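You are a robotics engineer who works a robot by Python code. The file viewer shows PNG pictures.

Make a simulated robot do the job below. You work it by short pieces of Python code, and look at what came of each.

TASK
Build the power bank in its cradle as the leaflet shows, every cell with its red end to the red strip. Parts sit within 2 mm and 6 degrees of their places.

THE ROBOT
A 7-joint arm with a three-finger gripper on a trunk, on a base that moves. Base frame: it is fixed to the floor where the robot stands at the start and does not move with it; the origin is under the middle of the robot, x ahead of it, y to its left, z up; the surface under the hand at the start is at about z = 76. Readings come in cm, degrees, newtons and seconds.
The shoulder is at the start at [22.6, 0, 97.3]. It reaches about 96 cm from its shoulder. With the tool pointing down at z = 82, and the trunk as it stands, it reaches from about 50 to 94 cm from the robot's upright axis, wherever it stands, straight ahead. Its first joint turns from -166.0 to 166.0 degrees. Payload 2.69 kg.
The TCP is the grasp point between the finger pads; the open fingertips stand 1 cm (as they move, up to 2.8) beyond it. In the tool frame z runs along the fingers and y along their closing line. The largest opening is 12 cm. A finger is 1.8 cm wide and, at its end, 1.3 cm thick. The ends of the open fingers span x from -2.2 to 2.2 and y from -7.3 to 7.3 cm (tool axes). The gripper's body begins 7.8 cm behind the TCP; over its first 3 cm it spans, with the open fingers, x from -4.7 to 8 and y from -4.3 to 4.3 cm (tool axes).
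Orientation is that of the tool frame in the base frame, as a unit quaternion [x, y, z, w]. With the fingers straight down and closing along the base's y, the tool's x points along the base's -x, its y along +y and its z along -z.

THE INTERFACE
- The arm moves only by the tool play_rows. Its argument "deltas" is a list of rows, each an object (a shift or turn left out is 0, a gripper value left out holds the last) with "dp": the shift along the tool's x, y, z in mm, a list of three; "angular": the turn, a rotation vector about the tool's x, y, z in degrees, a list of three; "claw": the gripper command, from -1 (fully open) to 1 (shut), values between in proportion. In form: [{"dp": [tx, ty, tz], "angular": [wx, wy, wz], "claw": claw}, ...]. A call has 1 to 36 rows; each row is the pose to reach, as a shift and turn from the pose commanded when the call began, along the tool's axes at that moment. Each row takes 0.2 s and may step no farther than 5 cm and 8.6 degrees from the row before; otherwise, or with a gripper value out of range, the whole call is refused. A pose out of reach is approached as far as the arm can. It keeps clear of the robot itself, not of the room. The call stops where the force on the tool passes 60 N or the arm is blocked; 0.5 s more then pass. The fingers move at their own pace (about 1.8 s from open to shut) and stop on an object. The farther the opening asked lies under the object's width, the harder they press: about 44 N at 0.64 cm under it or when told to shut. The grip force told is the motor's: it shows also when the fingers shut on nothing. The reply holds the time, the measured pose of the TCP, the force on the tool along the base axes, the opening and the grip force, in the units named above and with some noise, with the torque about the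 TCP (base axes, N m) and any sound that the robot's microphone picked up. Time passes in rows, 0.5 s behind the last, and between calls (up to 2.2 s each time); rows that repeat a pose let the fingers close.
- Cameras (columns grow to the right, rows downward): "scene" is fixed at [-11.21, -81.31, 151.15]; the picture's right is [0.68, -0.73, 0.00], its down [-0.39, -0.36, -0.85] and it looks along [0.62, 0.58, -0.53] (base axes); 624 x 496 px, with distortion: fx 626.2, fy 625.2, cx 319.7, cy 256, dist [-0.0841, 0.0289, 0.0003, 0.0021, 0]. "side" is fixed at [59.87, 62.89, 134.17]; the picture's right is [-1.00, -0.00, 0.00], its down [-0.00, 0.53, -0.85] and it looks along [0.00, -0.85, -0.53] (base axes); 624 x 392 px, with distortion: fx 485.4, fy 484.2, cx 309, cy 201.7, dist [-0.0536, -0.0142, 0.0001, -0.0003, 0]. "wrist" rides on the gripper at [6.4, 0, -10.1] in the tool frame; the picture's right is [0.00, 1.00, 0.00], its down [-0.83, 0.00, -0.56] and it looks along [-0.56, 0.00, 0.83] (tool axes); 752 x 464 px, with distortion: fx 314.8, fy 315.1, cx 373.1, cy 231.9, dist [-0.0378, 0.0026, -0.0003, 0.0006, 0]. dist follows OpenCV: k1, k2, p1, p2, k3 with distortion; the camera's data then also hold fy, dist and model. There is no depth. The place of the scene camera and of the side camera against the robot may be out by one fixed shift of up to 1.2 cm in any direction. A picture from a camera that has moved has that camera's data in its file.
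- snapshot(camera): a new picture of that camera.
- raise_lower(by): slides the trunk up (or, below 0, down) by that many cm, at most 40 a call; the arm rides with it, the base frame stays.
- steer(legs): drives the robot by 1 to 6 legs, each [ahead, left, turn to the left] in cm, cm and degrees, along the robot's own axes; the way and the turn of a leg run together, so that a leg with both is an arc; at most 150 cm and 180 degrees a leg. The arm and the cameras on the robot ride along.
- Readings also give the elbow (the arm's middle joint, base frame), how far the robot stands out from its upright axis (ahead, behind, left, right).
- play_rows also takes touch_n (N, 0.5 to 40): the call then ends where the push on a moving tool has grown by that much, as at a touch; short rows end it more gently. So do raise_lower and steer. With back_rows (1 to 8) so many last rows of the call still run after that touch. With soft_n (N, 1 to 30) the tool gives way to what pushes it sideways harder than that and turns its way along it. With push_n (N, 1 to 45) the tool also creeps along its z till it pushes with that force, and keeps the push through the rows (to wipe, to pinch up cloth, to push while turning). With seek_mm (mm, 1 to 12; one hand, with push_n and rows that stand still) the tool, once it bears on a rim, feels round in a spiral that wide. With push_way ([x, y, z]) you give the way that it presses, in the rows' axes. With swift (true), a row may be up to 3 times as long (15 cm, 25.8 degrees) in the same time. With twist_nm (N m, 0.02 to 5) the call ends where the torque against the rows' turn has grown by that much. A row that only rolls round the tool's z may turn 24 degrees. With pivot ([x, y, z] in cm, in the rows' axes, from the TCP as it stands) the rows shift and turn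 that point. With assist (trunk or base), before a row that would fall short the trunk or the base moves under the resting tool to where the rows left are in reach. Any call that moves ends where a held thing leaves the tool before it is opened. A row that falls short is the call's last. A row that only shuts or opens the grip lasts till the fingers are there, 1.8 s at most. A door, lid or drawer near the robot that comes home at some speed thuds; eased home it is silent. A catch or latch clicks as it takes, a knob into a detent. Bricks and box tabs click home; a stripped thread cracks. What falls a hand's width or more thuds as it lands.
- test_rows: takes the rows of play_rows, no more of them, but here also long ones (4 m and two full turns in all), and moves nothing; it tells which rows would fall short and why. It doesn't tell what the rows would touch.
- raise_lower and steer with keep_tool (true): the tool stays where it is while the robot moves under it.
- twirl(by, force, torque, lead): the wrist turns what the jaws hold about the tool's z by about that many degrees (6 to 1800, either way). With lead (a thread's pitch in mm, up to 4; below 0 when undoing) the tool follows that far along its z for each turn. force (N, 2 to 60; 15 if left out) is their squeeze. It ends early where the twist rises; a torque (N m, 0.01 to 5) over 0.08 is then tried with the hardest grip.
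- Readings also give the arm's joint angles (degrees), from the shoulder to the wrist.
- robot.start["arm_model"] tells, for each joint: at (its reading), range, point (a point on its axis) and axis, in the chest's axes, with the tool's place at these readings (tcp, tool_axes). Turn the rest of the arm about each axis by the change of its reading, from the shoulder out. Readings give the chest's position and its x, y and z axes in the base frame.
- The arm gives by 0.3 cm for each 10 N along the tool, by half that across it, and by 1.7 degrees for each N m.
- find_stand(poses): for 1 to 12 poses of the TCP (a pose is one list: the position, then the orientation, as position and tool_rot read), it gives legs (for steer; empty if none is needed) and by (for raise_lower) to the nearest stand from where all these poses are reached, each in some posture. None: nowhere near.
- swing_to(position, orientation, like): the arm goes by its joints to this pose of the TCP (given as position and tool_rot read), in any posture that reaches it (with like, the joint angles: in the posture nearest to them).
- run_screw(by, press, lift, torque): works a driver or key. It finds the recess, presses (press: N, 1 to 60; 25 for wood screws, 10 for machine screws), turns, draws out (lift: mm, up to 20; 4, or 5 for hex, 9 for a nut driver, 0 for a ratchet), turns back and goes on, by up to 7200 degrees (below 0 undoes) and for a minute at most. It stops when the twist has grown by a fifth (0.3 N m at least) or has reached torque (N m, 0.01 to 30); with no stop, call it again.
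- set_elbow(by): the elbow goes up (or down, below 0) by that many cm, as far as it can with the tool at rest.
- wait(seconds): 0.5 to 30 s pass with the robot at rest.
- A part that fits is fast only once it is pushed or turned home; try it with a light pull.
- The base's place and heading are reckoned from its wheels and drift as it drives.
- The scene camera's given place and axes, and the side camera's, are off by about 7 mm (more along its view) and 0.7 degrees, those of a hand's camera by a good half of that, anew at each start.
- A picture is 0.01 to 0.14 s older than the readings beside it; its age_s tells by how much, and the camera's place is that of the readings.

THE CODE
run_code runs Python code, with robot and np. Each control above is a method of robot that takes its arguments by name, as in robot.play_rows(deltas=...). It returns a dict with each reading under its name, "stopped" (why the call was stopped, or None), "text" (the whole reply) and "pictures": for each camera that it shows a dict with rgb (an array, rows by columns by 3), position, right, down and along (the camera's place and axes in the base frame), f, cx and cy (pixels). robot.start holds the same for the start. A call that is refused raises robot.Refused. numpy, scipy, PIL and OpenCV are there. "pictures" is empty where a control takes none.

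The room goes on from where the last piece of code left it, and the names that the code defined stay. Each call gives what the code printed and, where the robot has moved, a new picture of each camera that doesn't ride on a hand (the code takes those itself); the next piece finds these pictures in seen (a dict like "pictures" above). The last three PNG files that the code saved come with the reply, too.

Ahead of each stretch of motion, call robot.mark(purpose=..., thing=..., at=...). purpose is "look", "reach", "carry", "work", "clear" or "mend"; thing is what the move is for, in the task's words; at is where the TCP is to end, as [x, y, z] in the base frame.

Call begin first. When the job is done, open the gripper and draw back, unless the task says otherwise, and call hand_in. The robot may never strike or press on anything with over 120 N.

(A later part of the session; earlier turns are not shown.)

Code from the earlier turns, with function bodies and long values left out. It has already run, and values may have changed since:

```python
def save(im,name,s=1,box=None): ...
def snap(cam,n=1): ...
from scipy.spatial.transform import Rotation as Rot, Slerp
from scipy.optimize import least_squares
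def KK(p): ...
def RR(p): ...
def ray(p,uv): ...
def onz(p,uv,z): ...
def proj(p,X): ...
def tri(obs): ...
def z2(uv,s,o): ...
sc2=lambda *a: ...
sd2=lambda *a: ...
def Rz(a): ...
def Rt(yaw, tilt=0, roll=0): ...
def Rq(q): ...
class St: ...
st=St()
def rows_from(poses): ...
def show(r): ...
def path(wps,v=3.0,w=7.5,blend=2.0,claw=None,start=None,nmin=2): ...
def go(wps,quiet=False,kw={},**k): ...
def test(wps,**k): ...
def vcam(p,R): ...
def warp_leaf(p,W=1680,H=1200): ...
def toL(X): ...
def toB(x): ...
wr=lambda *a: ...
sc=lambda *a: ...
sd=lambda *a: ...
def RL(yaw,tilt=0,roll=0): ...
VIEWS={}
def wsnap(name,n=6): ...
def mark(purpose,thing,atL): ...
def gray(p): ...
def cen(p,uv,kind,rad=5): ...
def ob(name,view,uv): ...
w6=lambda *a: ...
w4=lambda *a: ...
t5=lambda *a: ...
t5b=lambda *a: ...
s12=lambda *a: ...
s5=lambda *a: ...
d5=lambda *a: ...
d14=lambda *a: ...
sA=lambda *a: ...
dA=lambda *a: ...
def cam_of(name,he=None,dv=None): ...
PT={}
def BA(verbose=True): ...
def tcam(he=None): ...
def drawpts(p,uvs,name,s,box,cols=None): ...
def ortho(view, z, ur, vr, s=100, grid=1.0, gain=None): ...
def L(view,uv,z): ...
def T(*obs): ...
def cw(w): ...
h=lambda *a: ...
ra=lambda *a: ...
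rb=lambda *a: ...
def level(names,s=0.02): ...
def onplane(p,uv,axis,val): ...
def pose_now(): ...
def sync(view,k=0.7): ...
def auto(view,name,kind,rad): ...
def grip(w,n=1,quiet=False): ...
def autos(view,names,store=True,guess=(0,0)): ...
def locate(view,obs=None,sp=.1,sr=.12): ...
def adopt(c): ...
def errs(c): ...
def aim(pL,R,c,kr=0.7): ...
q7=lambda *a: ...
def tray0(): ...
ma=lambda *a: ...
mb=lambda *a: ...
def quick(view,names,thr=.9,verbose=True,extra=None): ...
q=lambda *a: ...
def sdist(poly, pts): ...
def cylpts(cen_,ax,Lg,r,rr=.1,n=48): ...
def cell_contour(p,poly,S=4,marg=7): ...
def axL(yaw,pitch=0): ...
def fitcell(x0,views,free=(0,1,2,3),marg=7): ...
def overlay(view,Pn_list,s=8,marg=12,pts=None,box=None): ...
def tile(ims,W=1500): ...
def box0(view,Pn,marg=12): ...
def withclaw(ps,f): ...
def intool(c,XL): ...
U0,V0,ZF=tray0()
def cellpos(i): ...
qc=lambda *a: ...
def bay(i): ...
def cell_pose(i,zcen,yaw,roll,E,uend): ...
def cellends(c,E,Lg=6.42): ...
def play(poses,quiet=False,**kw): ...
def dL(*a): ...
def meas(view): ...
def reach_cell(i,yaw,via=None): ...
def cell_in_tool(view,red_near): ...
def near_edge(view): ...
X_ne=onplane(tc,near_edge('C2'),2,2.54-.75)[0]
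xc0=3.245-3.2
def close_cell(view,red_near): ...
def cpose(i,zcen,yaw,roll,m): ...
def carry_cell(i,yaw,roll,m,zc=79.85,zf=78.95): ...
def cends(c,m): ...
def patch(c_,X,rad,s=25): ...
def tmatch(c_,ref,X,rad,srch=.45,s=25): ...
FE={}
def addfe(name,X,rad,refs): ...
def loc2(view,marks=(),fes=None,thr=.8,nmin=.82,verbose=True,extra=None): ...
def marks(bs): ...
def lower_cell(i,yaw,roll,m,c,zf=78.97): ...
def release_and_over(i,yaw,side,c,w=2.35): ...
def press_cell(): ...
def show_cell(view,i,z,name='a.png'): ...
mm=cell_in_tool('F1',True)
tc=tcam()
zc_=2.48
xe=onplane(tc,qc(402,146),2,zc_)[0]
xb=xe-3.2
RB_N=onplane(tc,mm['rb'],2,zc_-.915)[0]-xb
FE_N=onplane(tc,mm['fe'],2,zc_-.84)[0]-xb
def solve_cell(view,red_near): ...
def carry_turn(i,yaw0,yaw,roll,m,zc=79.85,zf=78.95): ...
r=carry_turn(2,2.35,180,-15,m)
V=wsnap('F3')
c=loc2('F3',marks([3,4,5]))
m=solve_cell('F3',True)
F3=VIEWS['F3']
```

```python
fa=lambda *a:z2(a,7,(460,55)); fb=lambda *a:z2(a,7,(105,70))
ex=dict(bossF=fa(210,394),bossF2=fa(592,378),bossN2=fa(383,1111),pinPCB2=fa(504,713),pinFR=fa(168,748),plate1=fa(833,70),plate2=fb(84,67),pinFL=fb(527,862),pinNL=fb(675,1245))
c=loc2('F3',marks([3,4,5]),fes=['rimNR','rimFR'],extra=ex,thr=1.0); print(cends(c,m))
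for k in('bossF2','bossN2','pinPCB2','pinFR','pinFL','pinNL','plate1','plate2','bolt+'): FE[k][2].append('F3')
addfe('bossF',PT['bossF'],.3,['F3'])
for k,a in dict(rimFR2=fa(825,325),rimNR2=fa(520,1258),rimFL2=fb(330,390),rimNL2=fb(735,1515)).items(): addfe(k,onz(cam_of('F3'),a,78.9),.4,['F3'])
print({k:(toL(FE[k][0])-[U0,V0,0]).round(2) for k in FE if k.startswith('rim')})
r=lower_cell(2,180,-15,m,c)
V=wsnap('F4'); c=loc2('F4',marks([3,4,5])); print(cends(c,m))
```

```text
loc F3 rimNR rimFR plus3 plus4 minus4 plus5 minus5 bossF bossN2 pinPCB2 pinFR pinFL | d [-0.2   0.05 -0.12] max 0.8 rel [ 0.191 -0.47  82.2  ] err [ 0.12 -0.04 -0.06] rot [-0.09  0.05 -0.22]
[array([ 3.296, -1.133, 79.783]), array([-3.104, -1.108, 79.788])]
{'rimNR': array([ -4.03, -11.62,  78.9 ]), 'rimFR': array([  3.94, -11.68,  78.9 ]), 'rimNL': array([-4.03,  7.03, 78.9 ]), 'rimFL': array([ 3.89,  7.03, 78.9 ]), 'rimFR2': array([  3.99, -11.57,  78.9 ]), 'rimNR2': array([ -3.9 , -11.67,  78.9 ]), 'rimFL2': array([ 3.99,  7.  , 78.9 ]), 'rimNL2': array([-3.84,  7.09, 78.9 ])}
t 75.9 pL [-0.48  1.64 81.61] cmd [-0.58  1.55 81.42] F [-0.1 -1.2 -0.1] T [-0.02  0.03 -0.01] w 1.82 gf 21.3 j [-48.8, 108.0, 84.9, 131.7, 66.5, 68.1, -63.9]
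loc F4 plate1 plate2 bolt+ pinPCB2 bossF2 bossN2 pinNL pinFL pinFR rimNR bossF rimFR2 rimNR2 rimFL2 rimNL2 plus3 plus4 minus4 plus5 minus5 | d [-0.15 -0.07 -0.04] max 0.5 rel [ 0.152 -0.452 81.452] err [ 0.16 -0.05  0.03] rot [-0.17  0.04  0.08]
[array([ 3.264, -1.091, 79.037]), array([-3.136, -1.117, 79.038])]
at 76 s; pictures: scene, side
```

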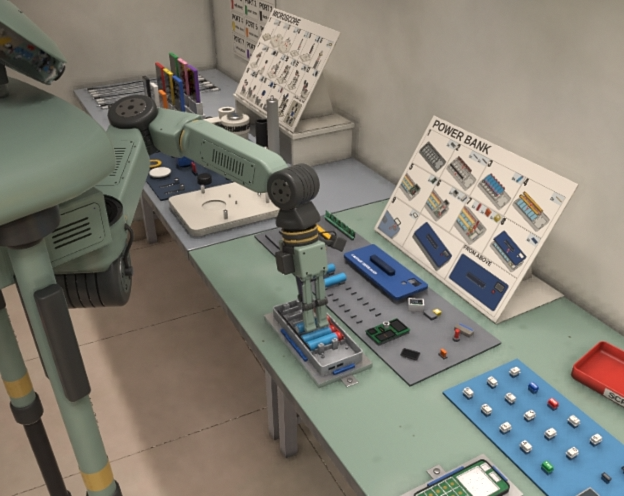

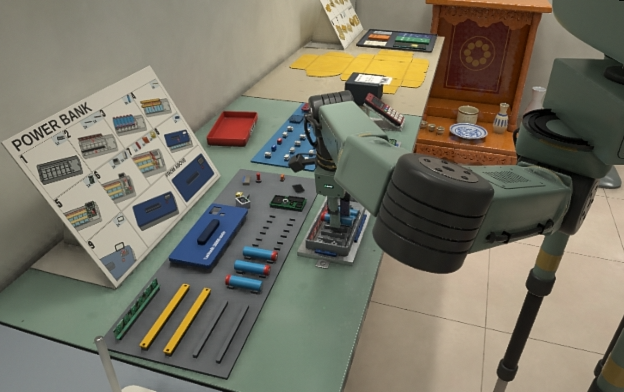

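```python
r=play([(st.p+dL(-.1,0,-.05),st.R,None)])
V=wsnap('F4b'); c=loc2('F4b',marks([3,4,5])); e=cends(c,m); print(e)
assert -3.29<e[1][0]<-3.16
r=release_and_over(2,180,1,c)
V=wsnap('F5'); c=loc2('F5',marks([4,5])); show_cell('F5',2,78.6)
```

```text
t 76.2 pL [-0.6   1.6  81.42] cmd [-0.68  1.55 81.37] F [ 0.2 -1.1  0. ] T [-0.04  0.02  0.  ] w 1.82 gf 21.0 j [-48.9, 107.9, 85.0, 131.9, 66.7, 68.0, -63.9]
loc F4b plate1 plate2 bolt+ pinPCB2 bossF2 bossN2 pinNL pinFL pinFR rimNR bossF rimFR2 rimNR2 rimFL2 rimNL2 plus3 plus4 minus4 plus5 minus5 | d [-0.03  0.04 -0.05] max 0.5 rel [ 0.052 -0.401 81.33 ] err [ 0.16 -0.   -0.05] rot [-0.15  0.02  0.07]
[array([ 3.165, -1.04 , 78.916]), array([-3.235, -1.065, 78.914])]
t 78.4 pL [-0.62  2.73 83.38] cmd [-0.68  2.7  83.08] F [ 0.2 -0.2 -0.6] T [-0.05  0.04  0.02] w 2.32 gf 0.0 j [-40.8, 108.5, 81.1, 129.8, 70.3, 84.9, -72.5]
loc F5 plate1 plate2 spot bolt+ pinPCB2 bossN2 pinNL pinFL pinFR rimNR bossF rimFR2 rimNR2 rimFL2 rimNL2 plus4 plus5 minus5 | d [-0.18 -0.15 -0.1 ] max 0.6 rel [ 0.03   0.702 83.154] err [ 0.14 -0.05  0.07] rot [ 0.06 -0.04  0.01]
at 78 s; pictures: scene, side, a.png
```

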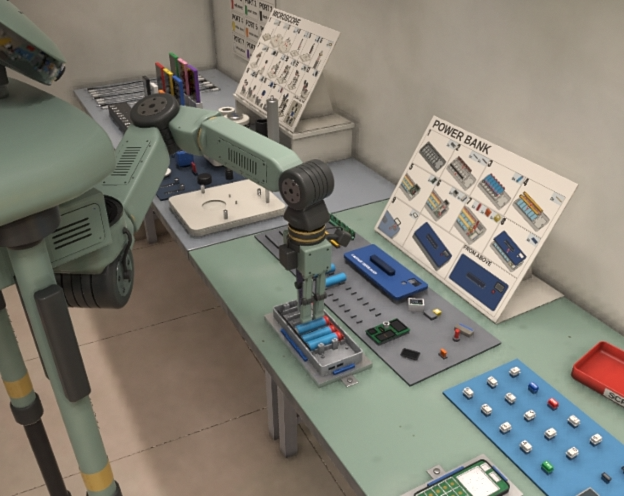

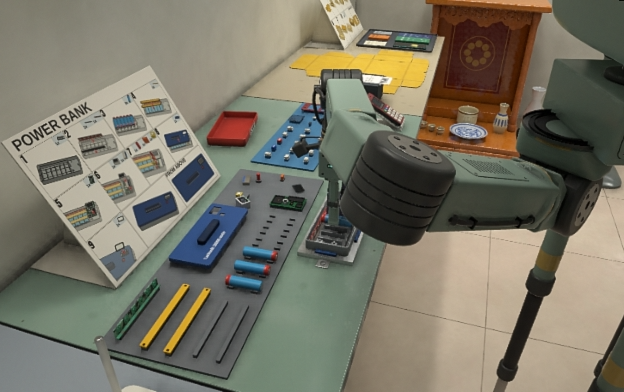

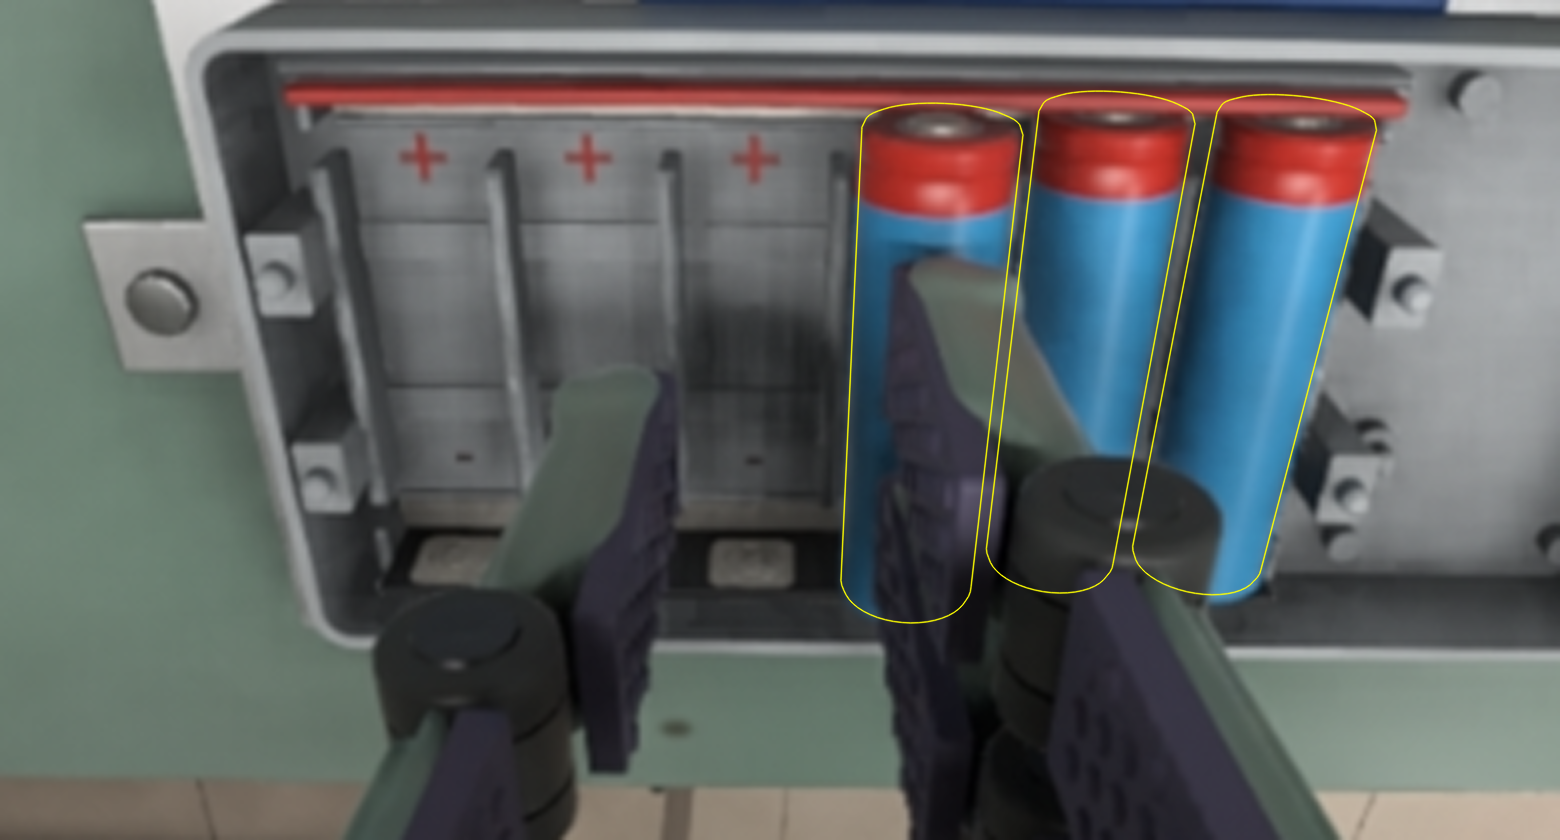

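```python
UC=-0.04
st.p=st.p+0.5*(c['tp']-st.p)
r=press_cell()
V=wsnap('F6'); c=loc2('F6',marks([4,5])); DONE=[0,1,2]; show_cell('F6',2,77.85,'b.png')
assert 'snap' in r['text']
r=reach_cell(3,180); V=wsnap('G1'); print(solve_cell('G1',False),cell_in_tool('G1',False),toL(meas('G1'))); save(V,'a.png',6,(310,110,440,290))
```

```text
t 80.1 pL [-0.54  2.71 81.98] cmd [-0.61  2.68 81.64] F [ 0.9 -0.7  6.8] T [-0.12 -0.04  0.02] w 2.32 gf 0.1 j [-40.6, 107.8, 83.0, 130.5, 72.1, 83.5, -72.8]
   > heard: snap
loc F6 plate1 plate2 spot bolt+ pinPCB2 bossF2 bossN2 pinNL pinFL pinFR rimNR rimFR bossF rimFR2 rimNR2 rimNL2 plus4 plus5 minus5 | d [-0.22 -0.07 -0.04] max 0.8 rel [ 0.035  0.644 81.83 ] err [ 0.08 -0.08  0.19] rot [-0.2  -0.25 -0.04]
t 83.3 pL [10.89 13.76 79.67] cmd [10.86 13.74 79.7 ] F [0.2 0.1 0.6] T [0.02 0.03 0.01] w 3.03 gf 0.0 j [-44.3, 103.1, 89.7, 109.7, 77.5, 85.8, -50.0]
[-0.029 -0.029  2.482] {'y': np.float64(-0.028987625371546682), 'yaw': np.float64(0.05310538697283638), 'rb': array([374.   , 257.311]), 'fe': array([373.   , 268.635])} [11.033 13.852 79.714]
at 83 s; pictures: scene, side, b.png, a.png
```

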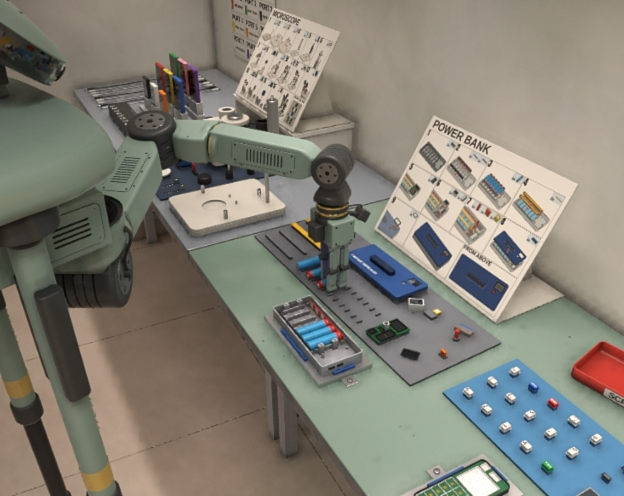

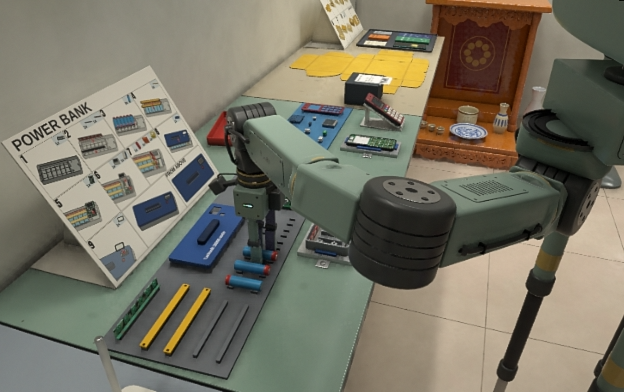

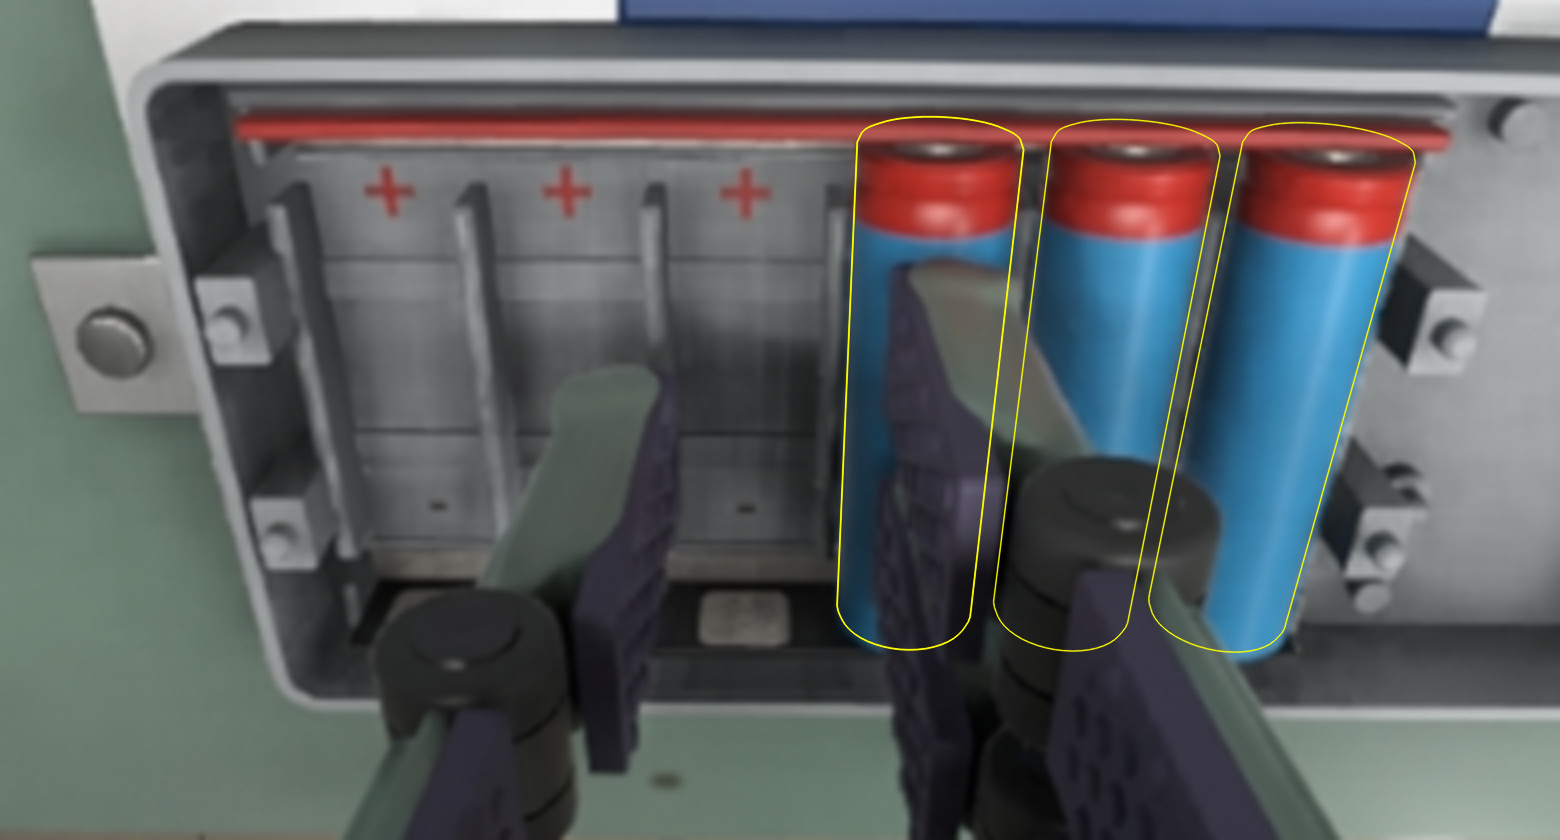

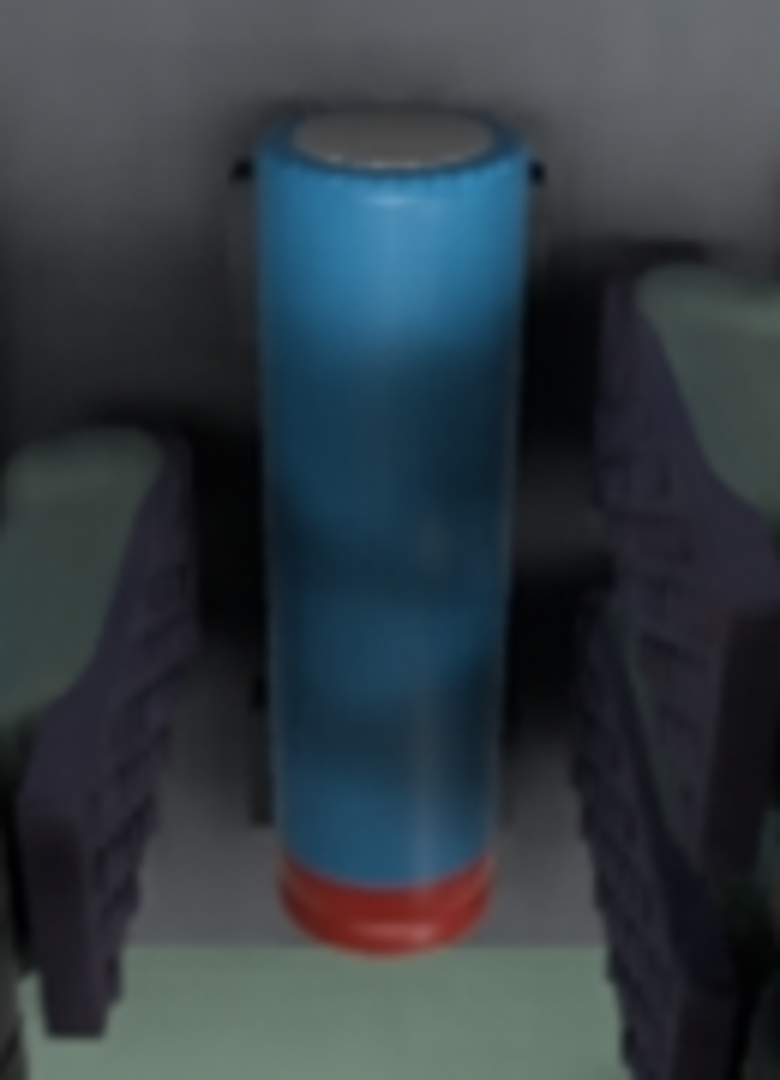

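```python
r=close_cell('G1',False); V=wsnap('G2'); m=solve_cell('G2',False); print(m); assert 1.7<r['gripper_width']<1.95
r=carry_turn(3,182.35,0,15,m)
V=wsnap('G3'); c=loc2('G3',marks([4,5])); m=solve_cell('G3',False); print(m,cends(c,m),bay(3)-V0)
r=lower_cell(3,0,15,m,c,zf=78.95)
V=wsnap('G4'); c=loc2('G4',marks([4,5])); print(cends(c,m)); save(V,'a.png',4,(180,90,570,300))
```

```text
t 84.7 pL [10.86 13.76 79.7 ] cmd [10.86 13.74 79.7 ] F [0.2 0.9 0.7] T [ 0.01 -0.05  0.01] w 1.84 gf 23.5 j [-44.4, 103.1, 89.7, 109.8, 77.4, 85.8, -50.0]
   > mean force: [0.0, -0.15, 0.29]
[-0.007 -0.036  2.484]
26 would fall short: row 25, 26 (row 25: joint 2, 7 at its end (1 is at the shoulder); short by 0.2 cm and 59.0 degrees; another posture of the arm reaches the last pose; with assist the robot looks for a place from which the rows are in reach)
t 90.2 pL [-0.67  3.65 82.26] cmd [-0.62  3.67 82.25] F [-0.5  0.4 -0.6] T [0.02 0.01 0.04] w 1.84 gf 23.5 j [-46.7, 82.2, 71.5, 131.5, 77.8, 95.1, 111.2]
loc G3 plate3 plate4 spot2 bolt+ pinPCB2 bossF2 bossN2 bossN pinPCB pinNR pinFR rimNR rimFR rimFR2 minus4 minus5 | d [-0.04 -0.04 -0.15] max 0.8 rel [-0.195  1.748 82.173] err [-0.15  0.03 -0.08] rot [0.14 0.01 0.07]
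[-0.004  0.027  2.478] [array([-3.391,  1.109, 79.778]), array([ 3.009,  1.116, 79.777])] 1.075
t 91.4 pL [-0.49  3.53 81.4 ] cmd [-0.51  3.65 81.4 ] F [-0.7 -0.3 -0.3] T [ 0.03  0.01 -0.01] w 1.84 gf 23.1 j [-46.9, 81.6, 72.8, 131.6, 79.1, 94.7, 111.5]
loc G4 plate2 plate3 plate4 spot2 bolt+ pinPCB2 bossF2 bossN2 bossN pinPCB pinNR pinFR rimNR rimFR rimFR2 minus4 minus5 | d [ 0.03 -0.01 -0.06] max 0.7 rel [-0.008  1.734 81.344] err [-0.07  0.04 -0.05] rot [ 0.34 -0.05  0.22]
[array([-3.2  ,  1.093, 78.945]), array([ 3.2  ,  1.113, 78.951])]
at 91 s; pictures: scene, side, a.png
```

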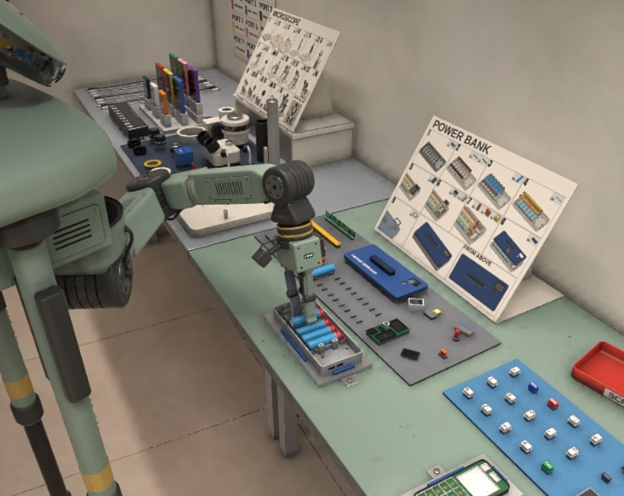

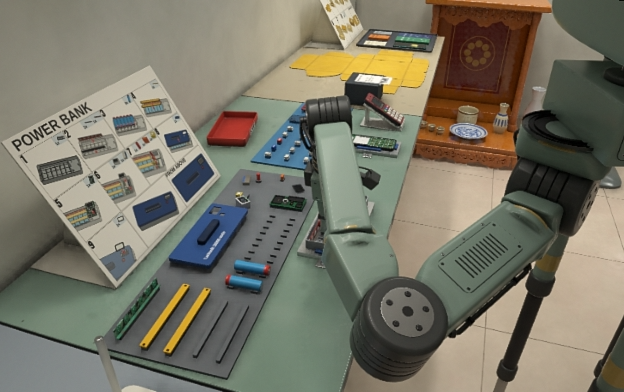

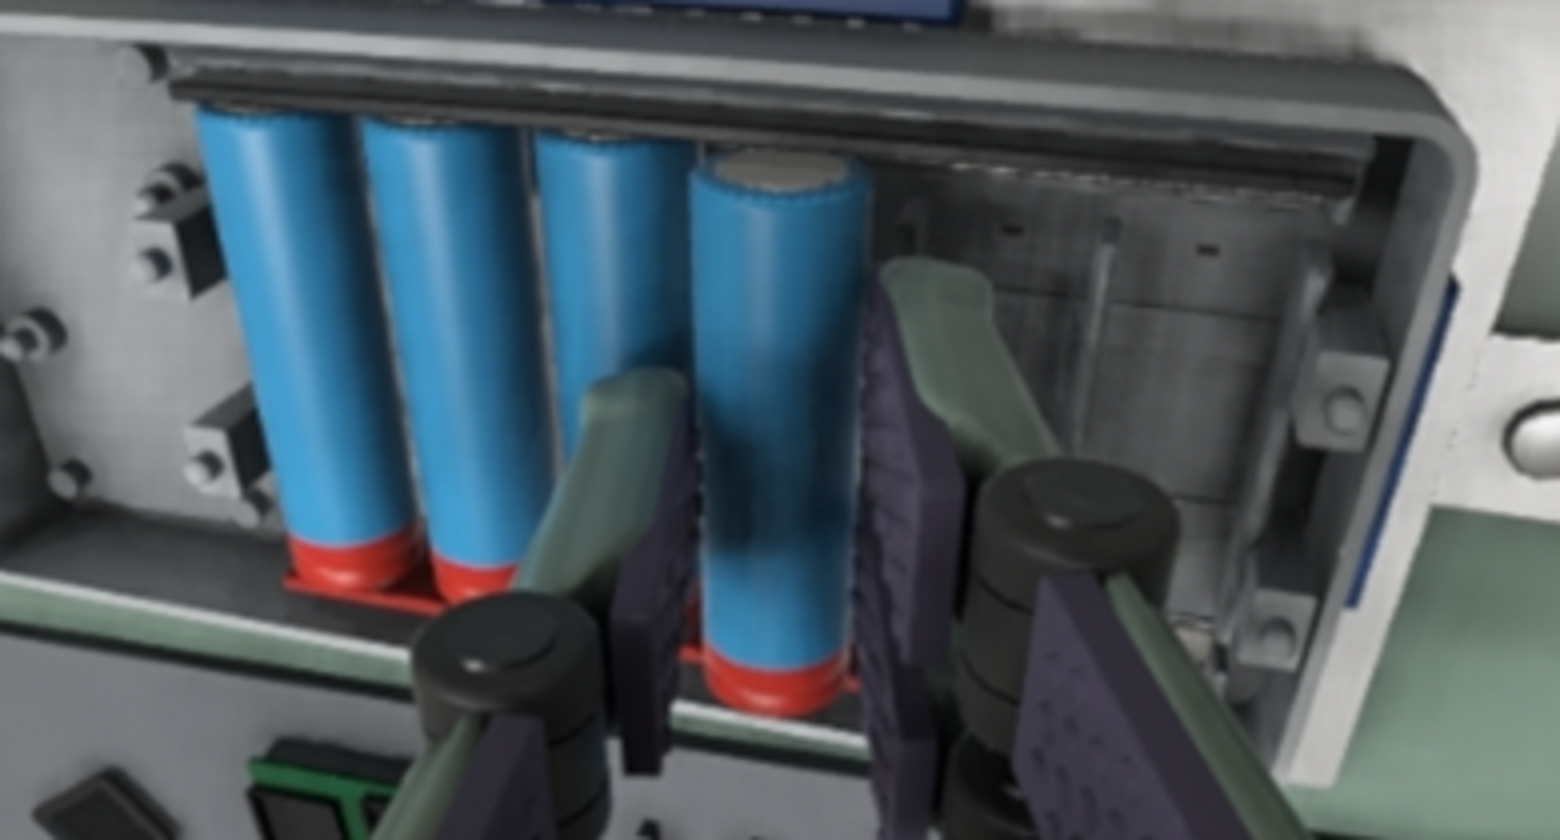

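```python
def rows_from(poses):
    out=[]; prev=np.zeros(3)
    for p,R,c_ in poses:
        v=Rot.from_matrix(st.R.T@R).as_rotvec(degrees=True); nv=np.linalg.norm(v)
        if nv>90 and v@prev<0: v=v-360*v/nv
        prev=v
        d={'dp':[float(x) for x in st.R.T@(np.array(p)-st.p)*10],'angular':[float(x) for x in v]}
        if c_ is not None: d['claw']=float(np.clip(c_,-1,1))
        out.append(d)
    return out
r=release_and_over(3,0,1,c)
V=wsnap('G5'); c=loc2('G5',marks([])); show_cell('G5',3,78.6)
```

```text
t 93.5 pL [-0.37  4.94 83.28] cmd [-0.52  4.82 83.09] F [-0.1  0.5 -0.1] T [ 0.02 -0.   -0.02] w 2.31 gf 0.0 j [-41.4, 94.5, 75.0, 130.1, 76.8, 98.3, 107.1]
loc G5 plate3 plate4 bolt+ pinPCB2 bossF2 bossN2 bossN pinPCB pinNR pinFR rimNR rimFR rimFR2 | d [-0.1  -0.03 -0.05] max 0.6 rel [ 0.003  2.844 83.1  ] err [-0.04 -0.03  0.01] rot [-0.07 -0.14 -0.15]
at 93 s; pictures: scene, side, a.png
```

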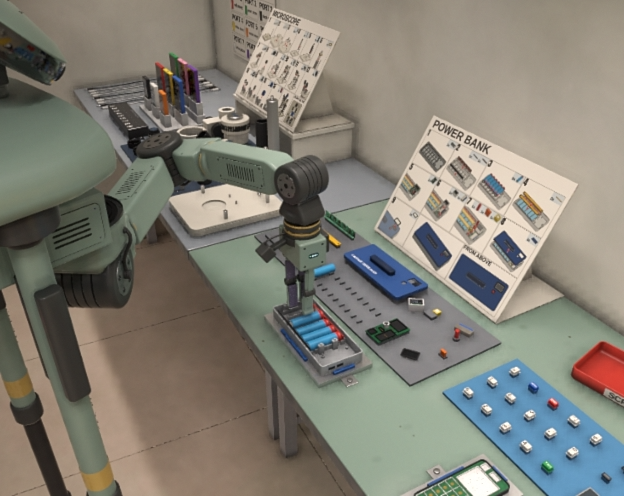

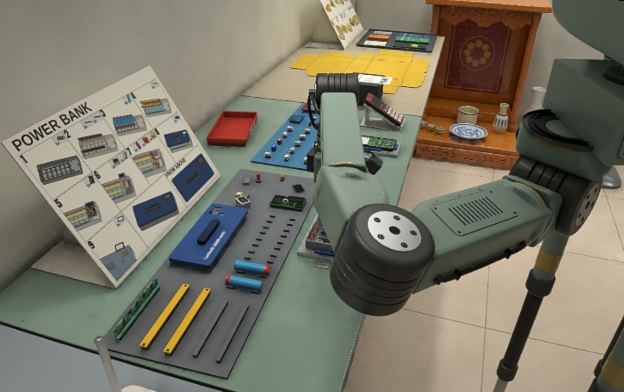

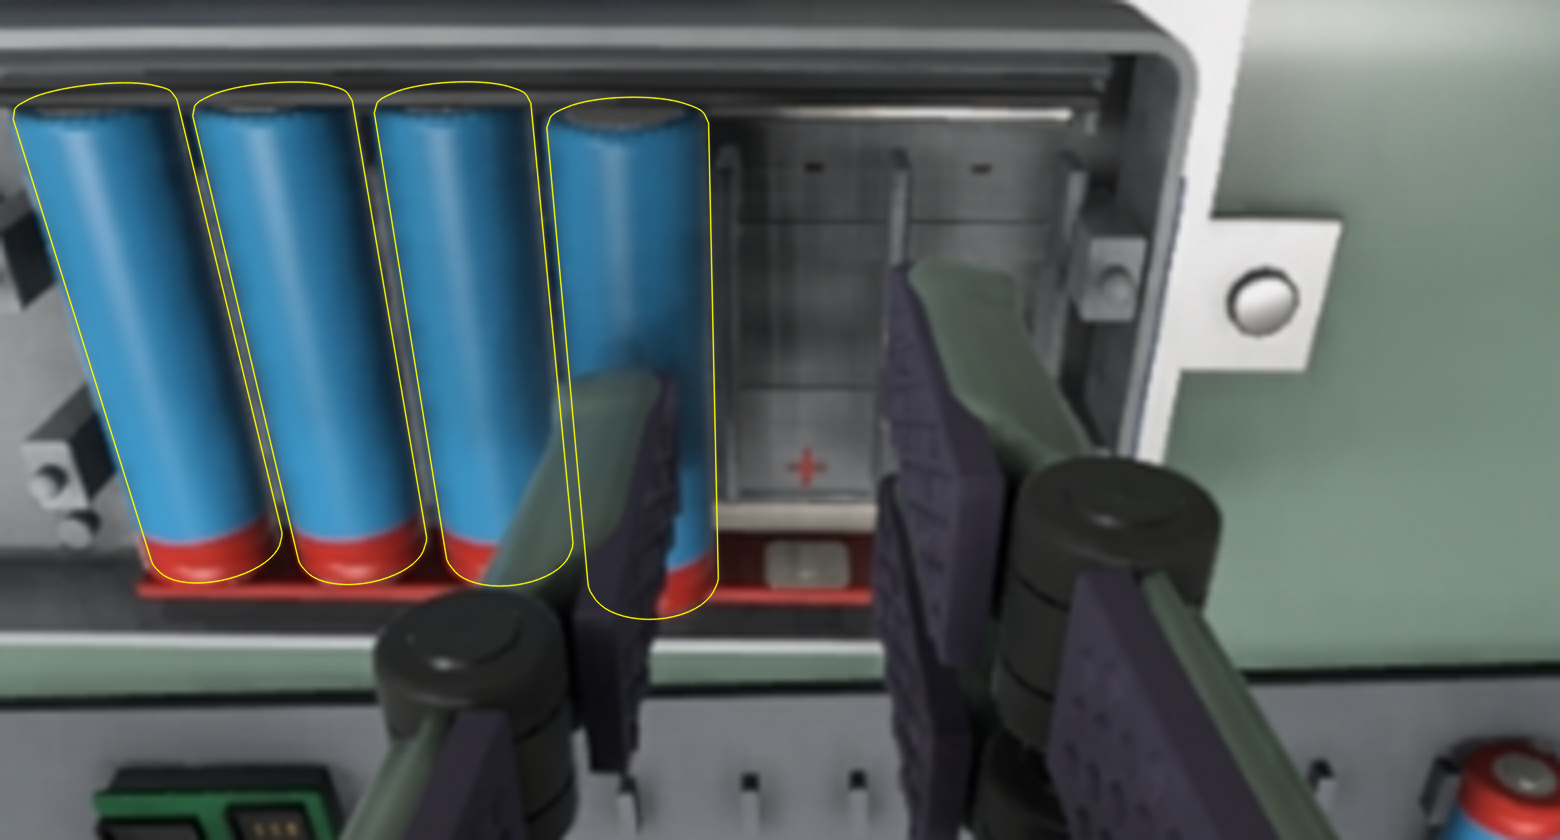

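```python
r=press_cell()
V=wsnap('G6'); c=loc2('G6'); DONE=[0,1,2,3]; show_cell('G6',3,77.85,'b.png')
assert 'snap' in r['text']
r=reach_cell(4,0); V=wsnap('H1'); print(solve_cell('H1',True),cell_in_tool('H1',True),toL(meas('H1'))); save(V,'a.png',4,(310,110,440,290))
```

```text
t 95.2 pL [-0.55  4.77 81.95] cmd [-0.52  4.82 81.61] F [-0.7 -0.8  7. ] T [-0.1  -0.   -0.01] w 2.31 gf 0.2 j [-41.7, 93.5, 76.7, 130.8, 78.5, 97.3, 107.1]
   > heard: snap
loc G6 plate3 plate4 bolt+ pinPCB2 bossF2 bossN2 bossN pinPCB pinNR pinFR rimNR rimFR rimFR2 | d [-0.03 -0.16 -0.02] max 0.6 rel [-0.033  2.792 81.896] err [-0.08 -0.08  0.29] rot [-0.29 -0.19 -0.22]
t 98.6 pL [10.82 17.89 79.73] cmd [10.69 17.92 79.7 ] F [-0.4 -0.4  0.1] T [-0.01  0.02 -0.03] w 3.01 gf 0.0 j [-48.3, 93.6, 82.9, 108.8, 84.3, 95.4, 133.9]
[-0.159 -0.008  2.539] {'y': np.float64(-0.008194337033335358), 'yaw': np.float64(0.09190475922941078), 'rb': array([375.  , 161.63]), 'fe': array([374.  , 270.19])} [10.667 17.89  79.78 ]
at 99 s; pictures: scene, side, b.png, a.png
```

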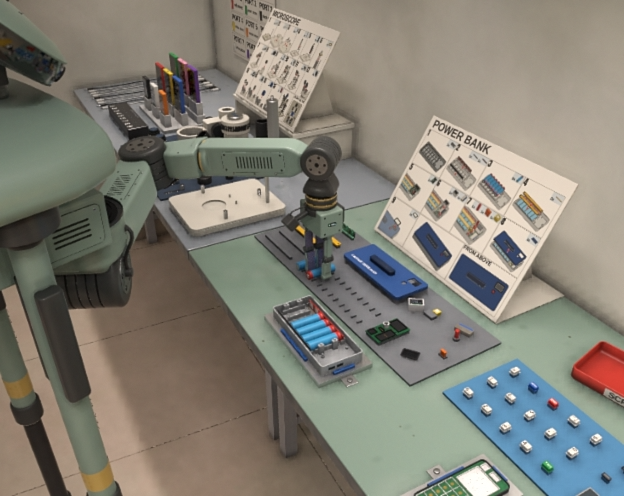

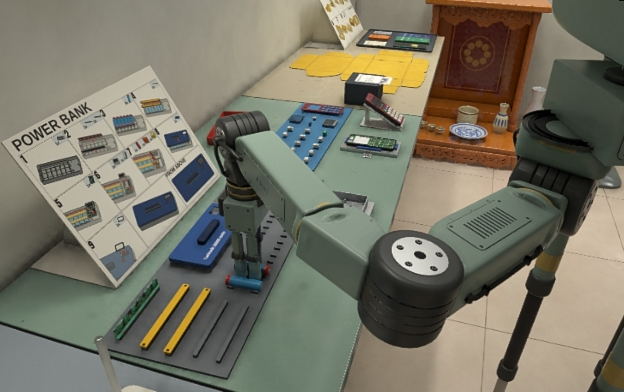

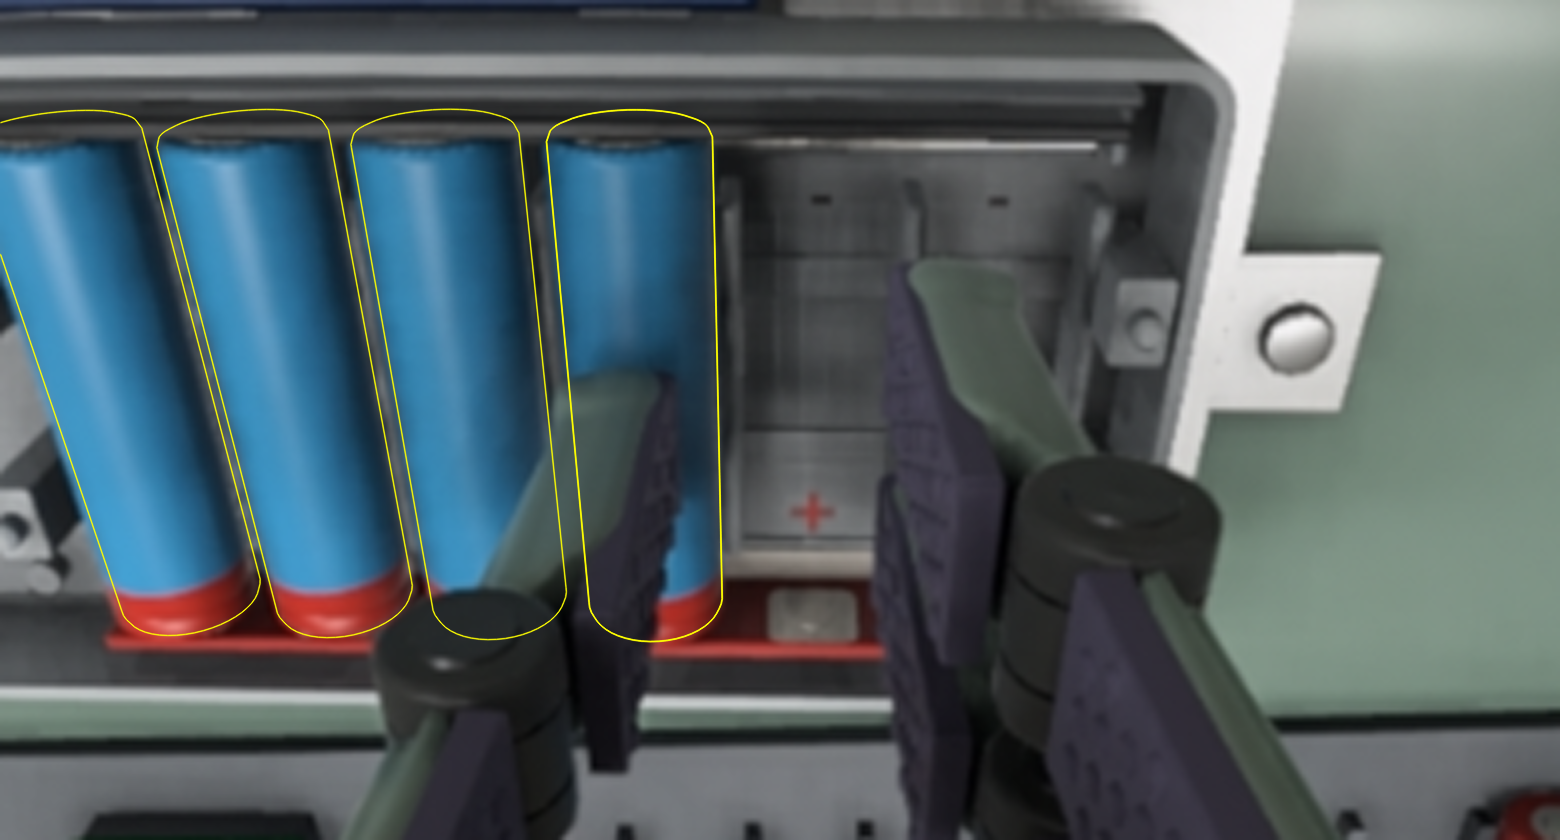

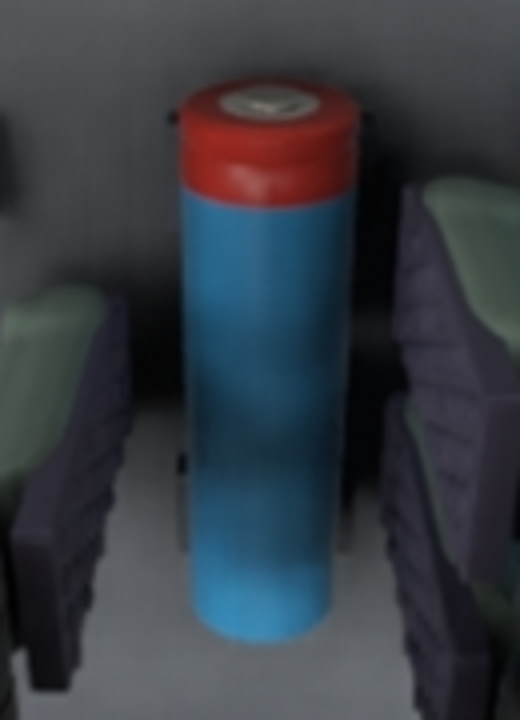

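```python
r=close_cell('H1',True); V=wsnap('H2'); m=solve_cell('H2',True); print(m); assert 1.7<r['gripper_width']<1.95
r=carry_turn(5,2.35,180,18,m,zc=79.95)
V=wsnap('H3'); c=loc2('H3',['plus4']); m=solve_cell('H3',True); print(m,cends(c,m),bay(5)-V0); save(V,'a.png',4,(250,70,640,300))
```

```text
t 100.0 pL [10.71 17.96 79.82] cmd [10.69 17.92 79.7 ] F [-0.2  0.3  0.3] T [ 0.04 -0.04  0.03] w 1.82 gf 23.8 j [-48.3, 93.7, 83.0, 108.8, 84.3, 95.4, 133.9]
   > mean force: [0.07, 0.43, -0.1]
[-0.16  -0.073  2.535]
25 every row is in reach
t 105.5 pL [-0.5   6.62 82.41] cmd [-0.45  6.54 82.36] F [ 0.5  0.1 -0.7] T [-0.02 -0.01  0.02] w 1.82 gf 22.7 j [-34.7, 112.6, 86.9, 129.2, 74.9, 95.6, -76.2]
loc H3 plate2 bolt+ bossN2 pinFR rimFL2 plus4 | d [-0.33 -0.28 -0.07] max 0.5 rel [ 0.219  4.505 82.252] err [ 0.1  -0.09 -0.11] rot [-0.1  -0.23  0.07]
[-0.166 -0.064  2.552] [array([ 3.262,  5.293, 79.835]), array([-3.138,  5.285, 79.809])] 5.375
at 105 s; pictures: scene, side, a.png
```

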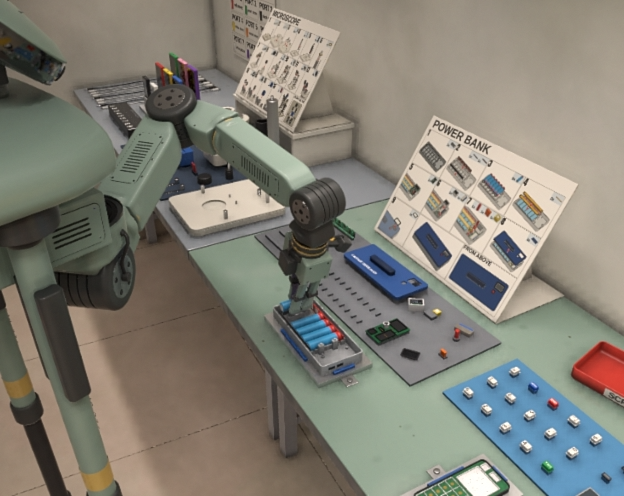

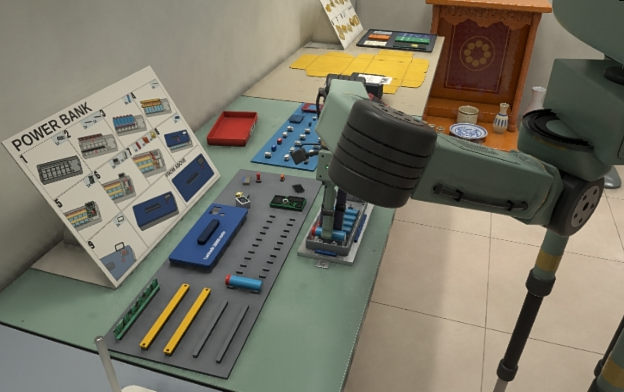

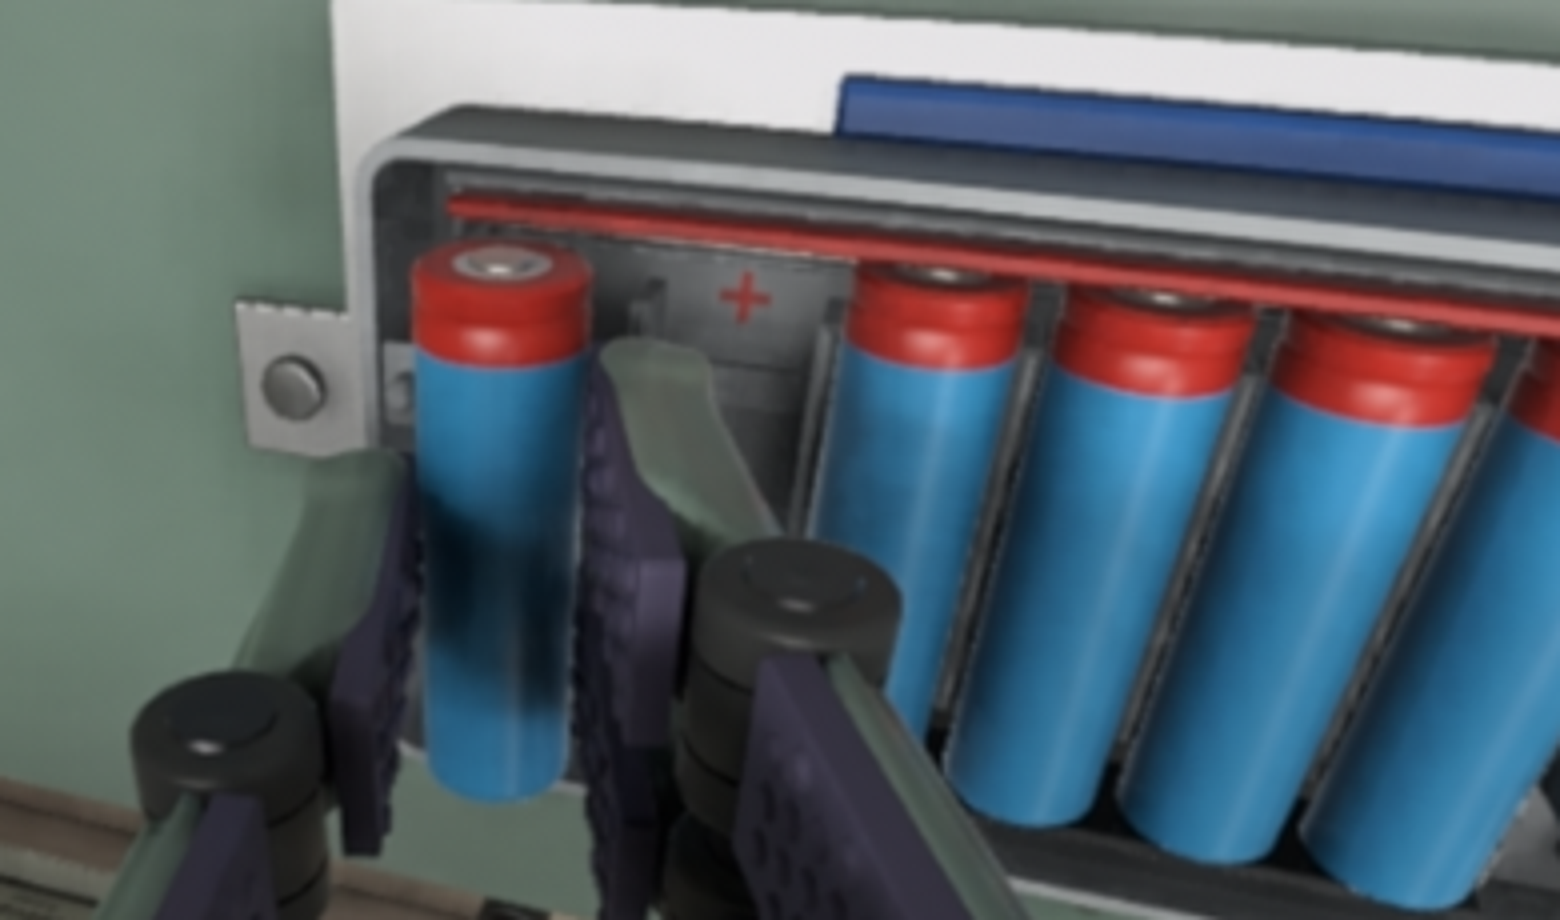

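```python
q=lambda *a:z2(a,4,(250,70))
print('red strip top',L('H3',q(448,207),78.55)-[U0,V0,0],L('H3',q(1500,322),78.55)-[U0,V0,0])
r=lower_cell(5,180,18,m,c,zf=79.05)
V=wsnap('H4'); c=loc2('H4',['plus4']); print(cends(c,m))
save(overlay('H4',[cylpts(toB([U0-.04,bay(j),77.85]),axL(0),6.42,.91,.12) for j in DONE],4,box=(250,70,640,310)),'a.png')
```

```text
red strip top [ 3.415  6.363 78.55 ] [ 3.395 -3.832 78.55 ]
t 106.5 pL [-0.41  6.64 81.68] cmd [-0.51  6.6  81.55] F [-0.4  0.7 -0.2] T [0.01 0.   0.02] w 1.82 gf 23.2 j [-34.3, 112.2, 88.1, 129.3, 75.4, 95.3, -76.4]
loc H4 plate2 bolt+ pinFR rimFL2 plus4 | d [-0.25 -0.22 -0.01] max 0.5 rel [ 0.105  4.554 81.522] err [ 0.05 -0.09 -0.03] rot [0.08 0.01 0.11]
[array([ 3.131,  5.352, 79.088]), array([-3.269,  5.345, 79.106])]
at 107 s; pictures: scene, side, a.png
```

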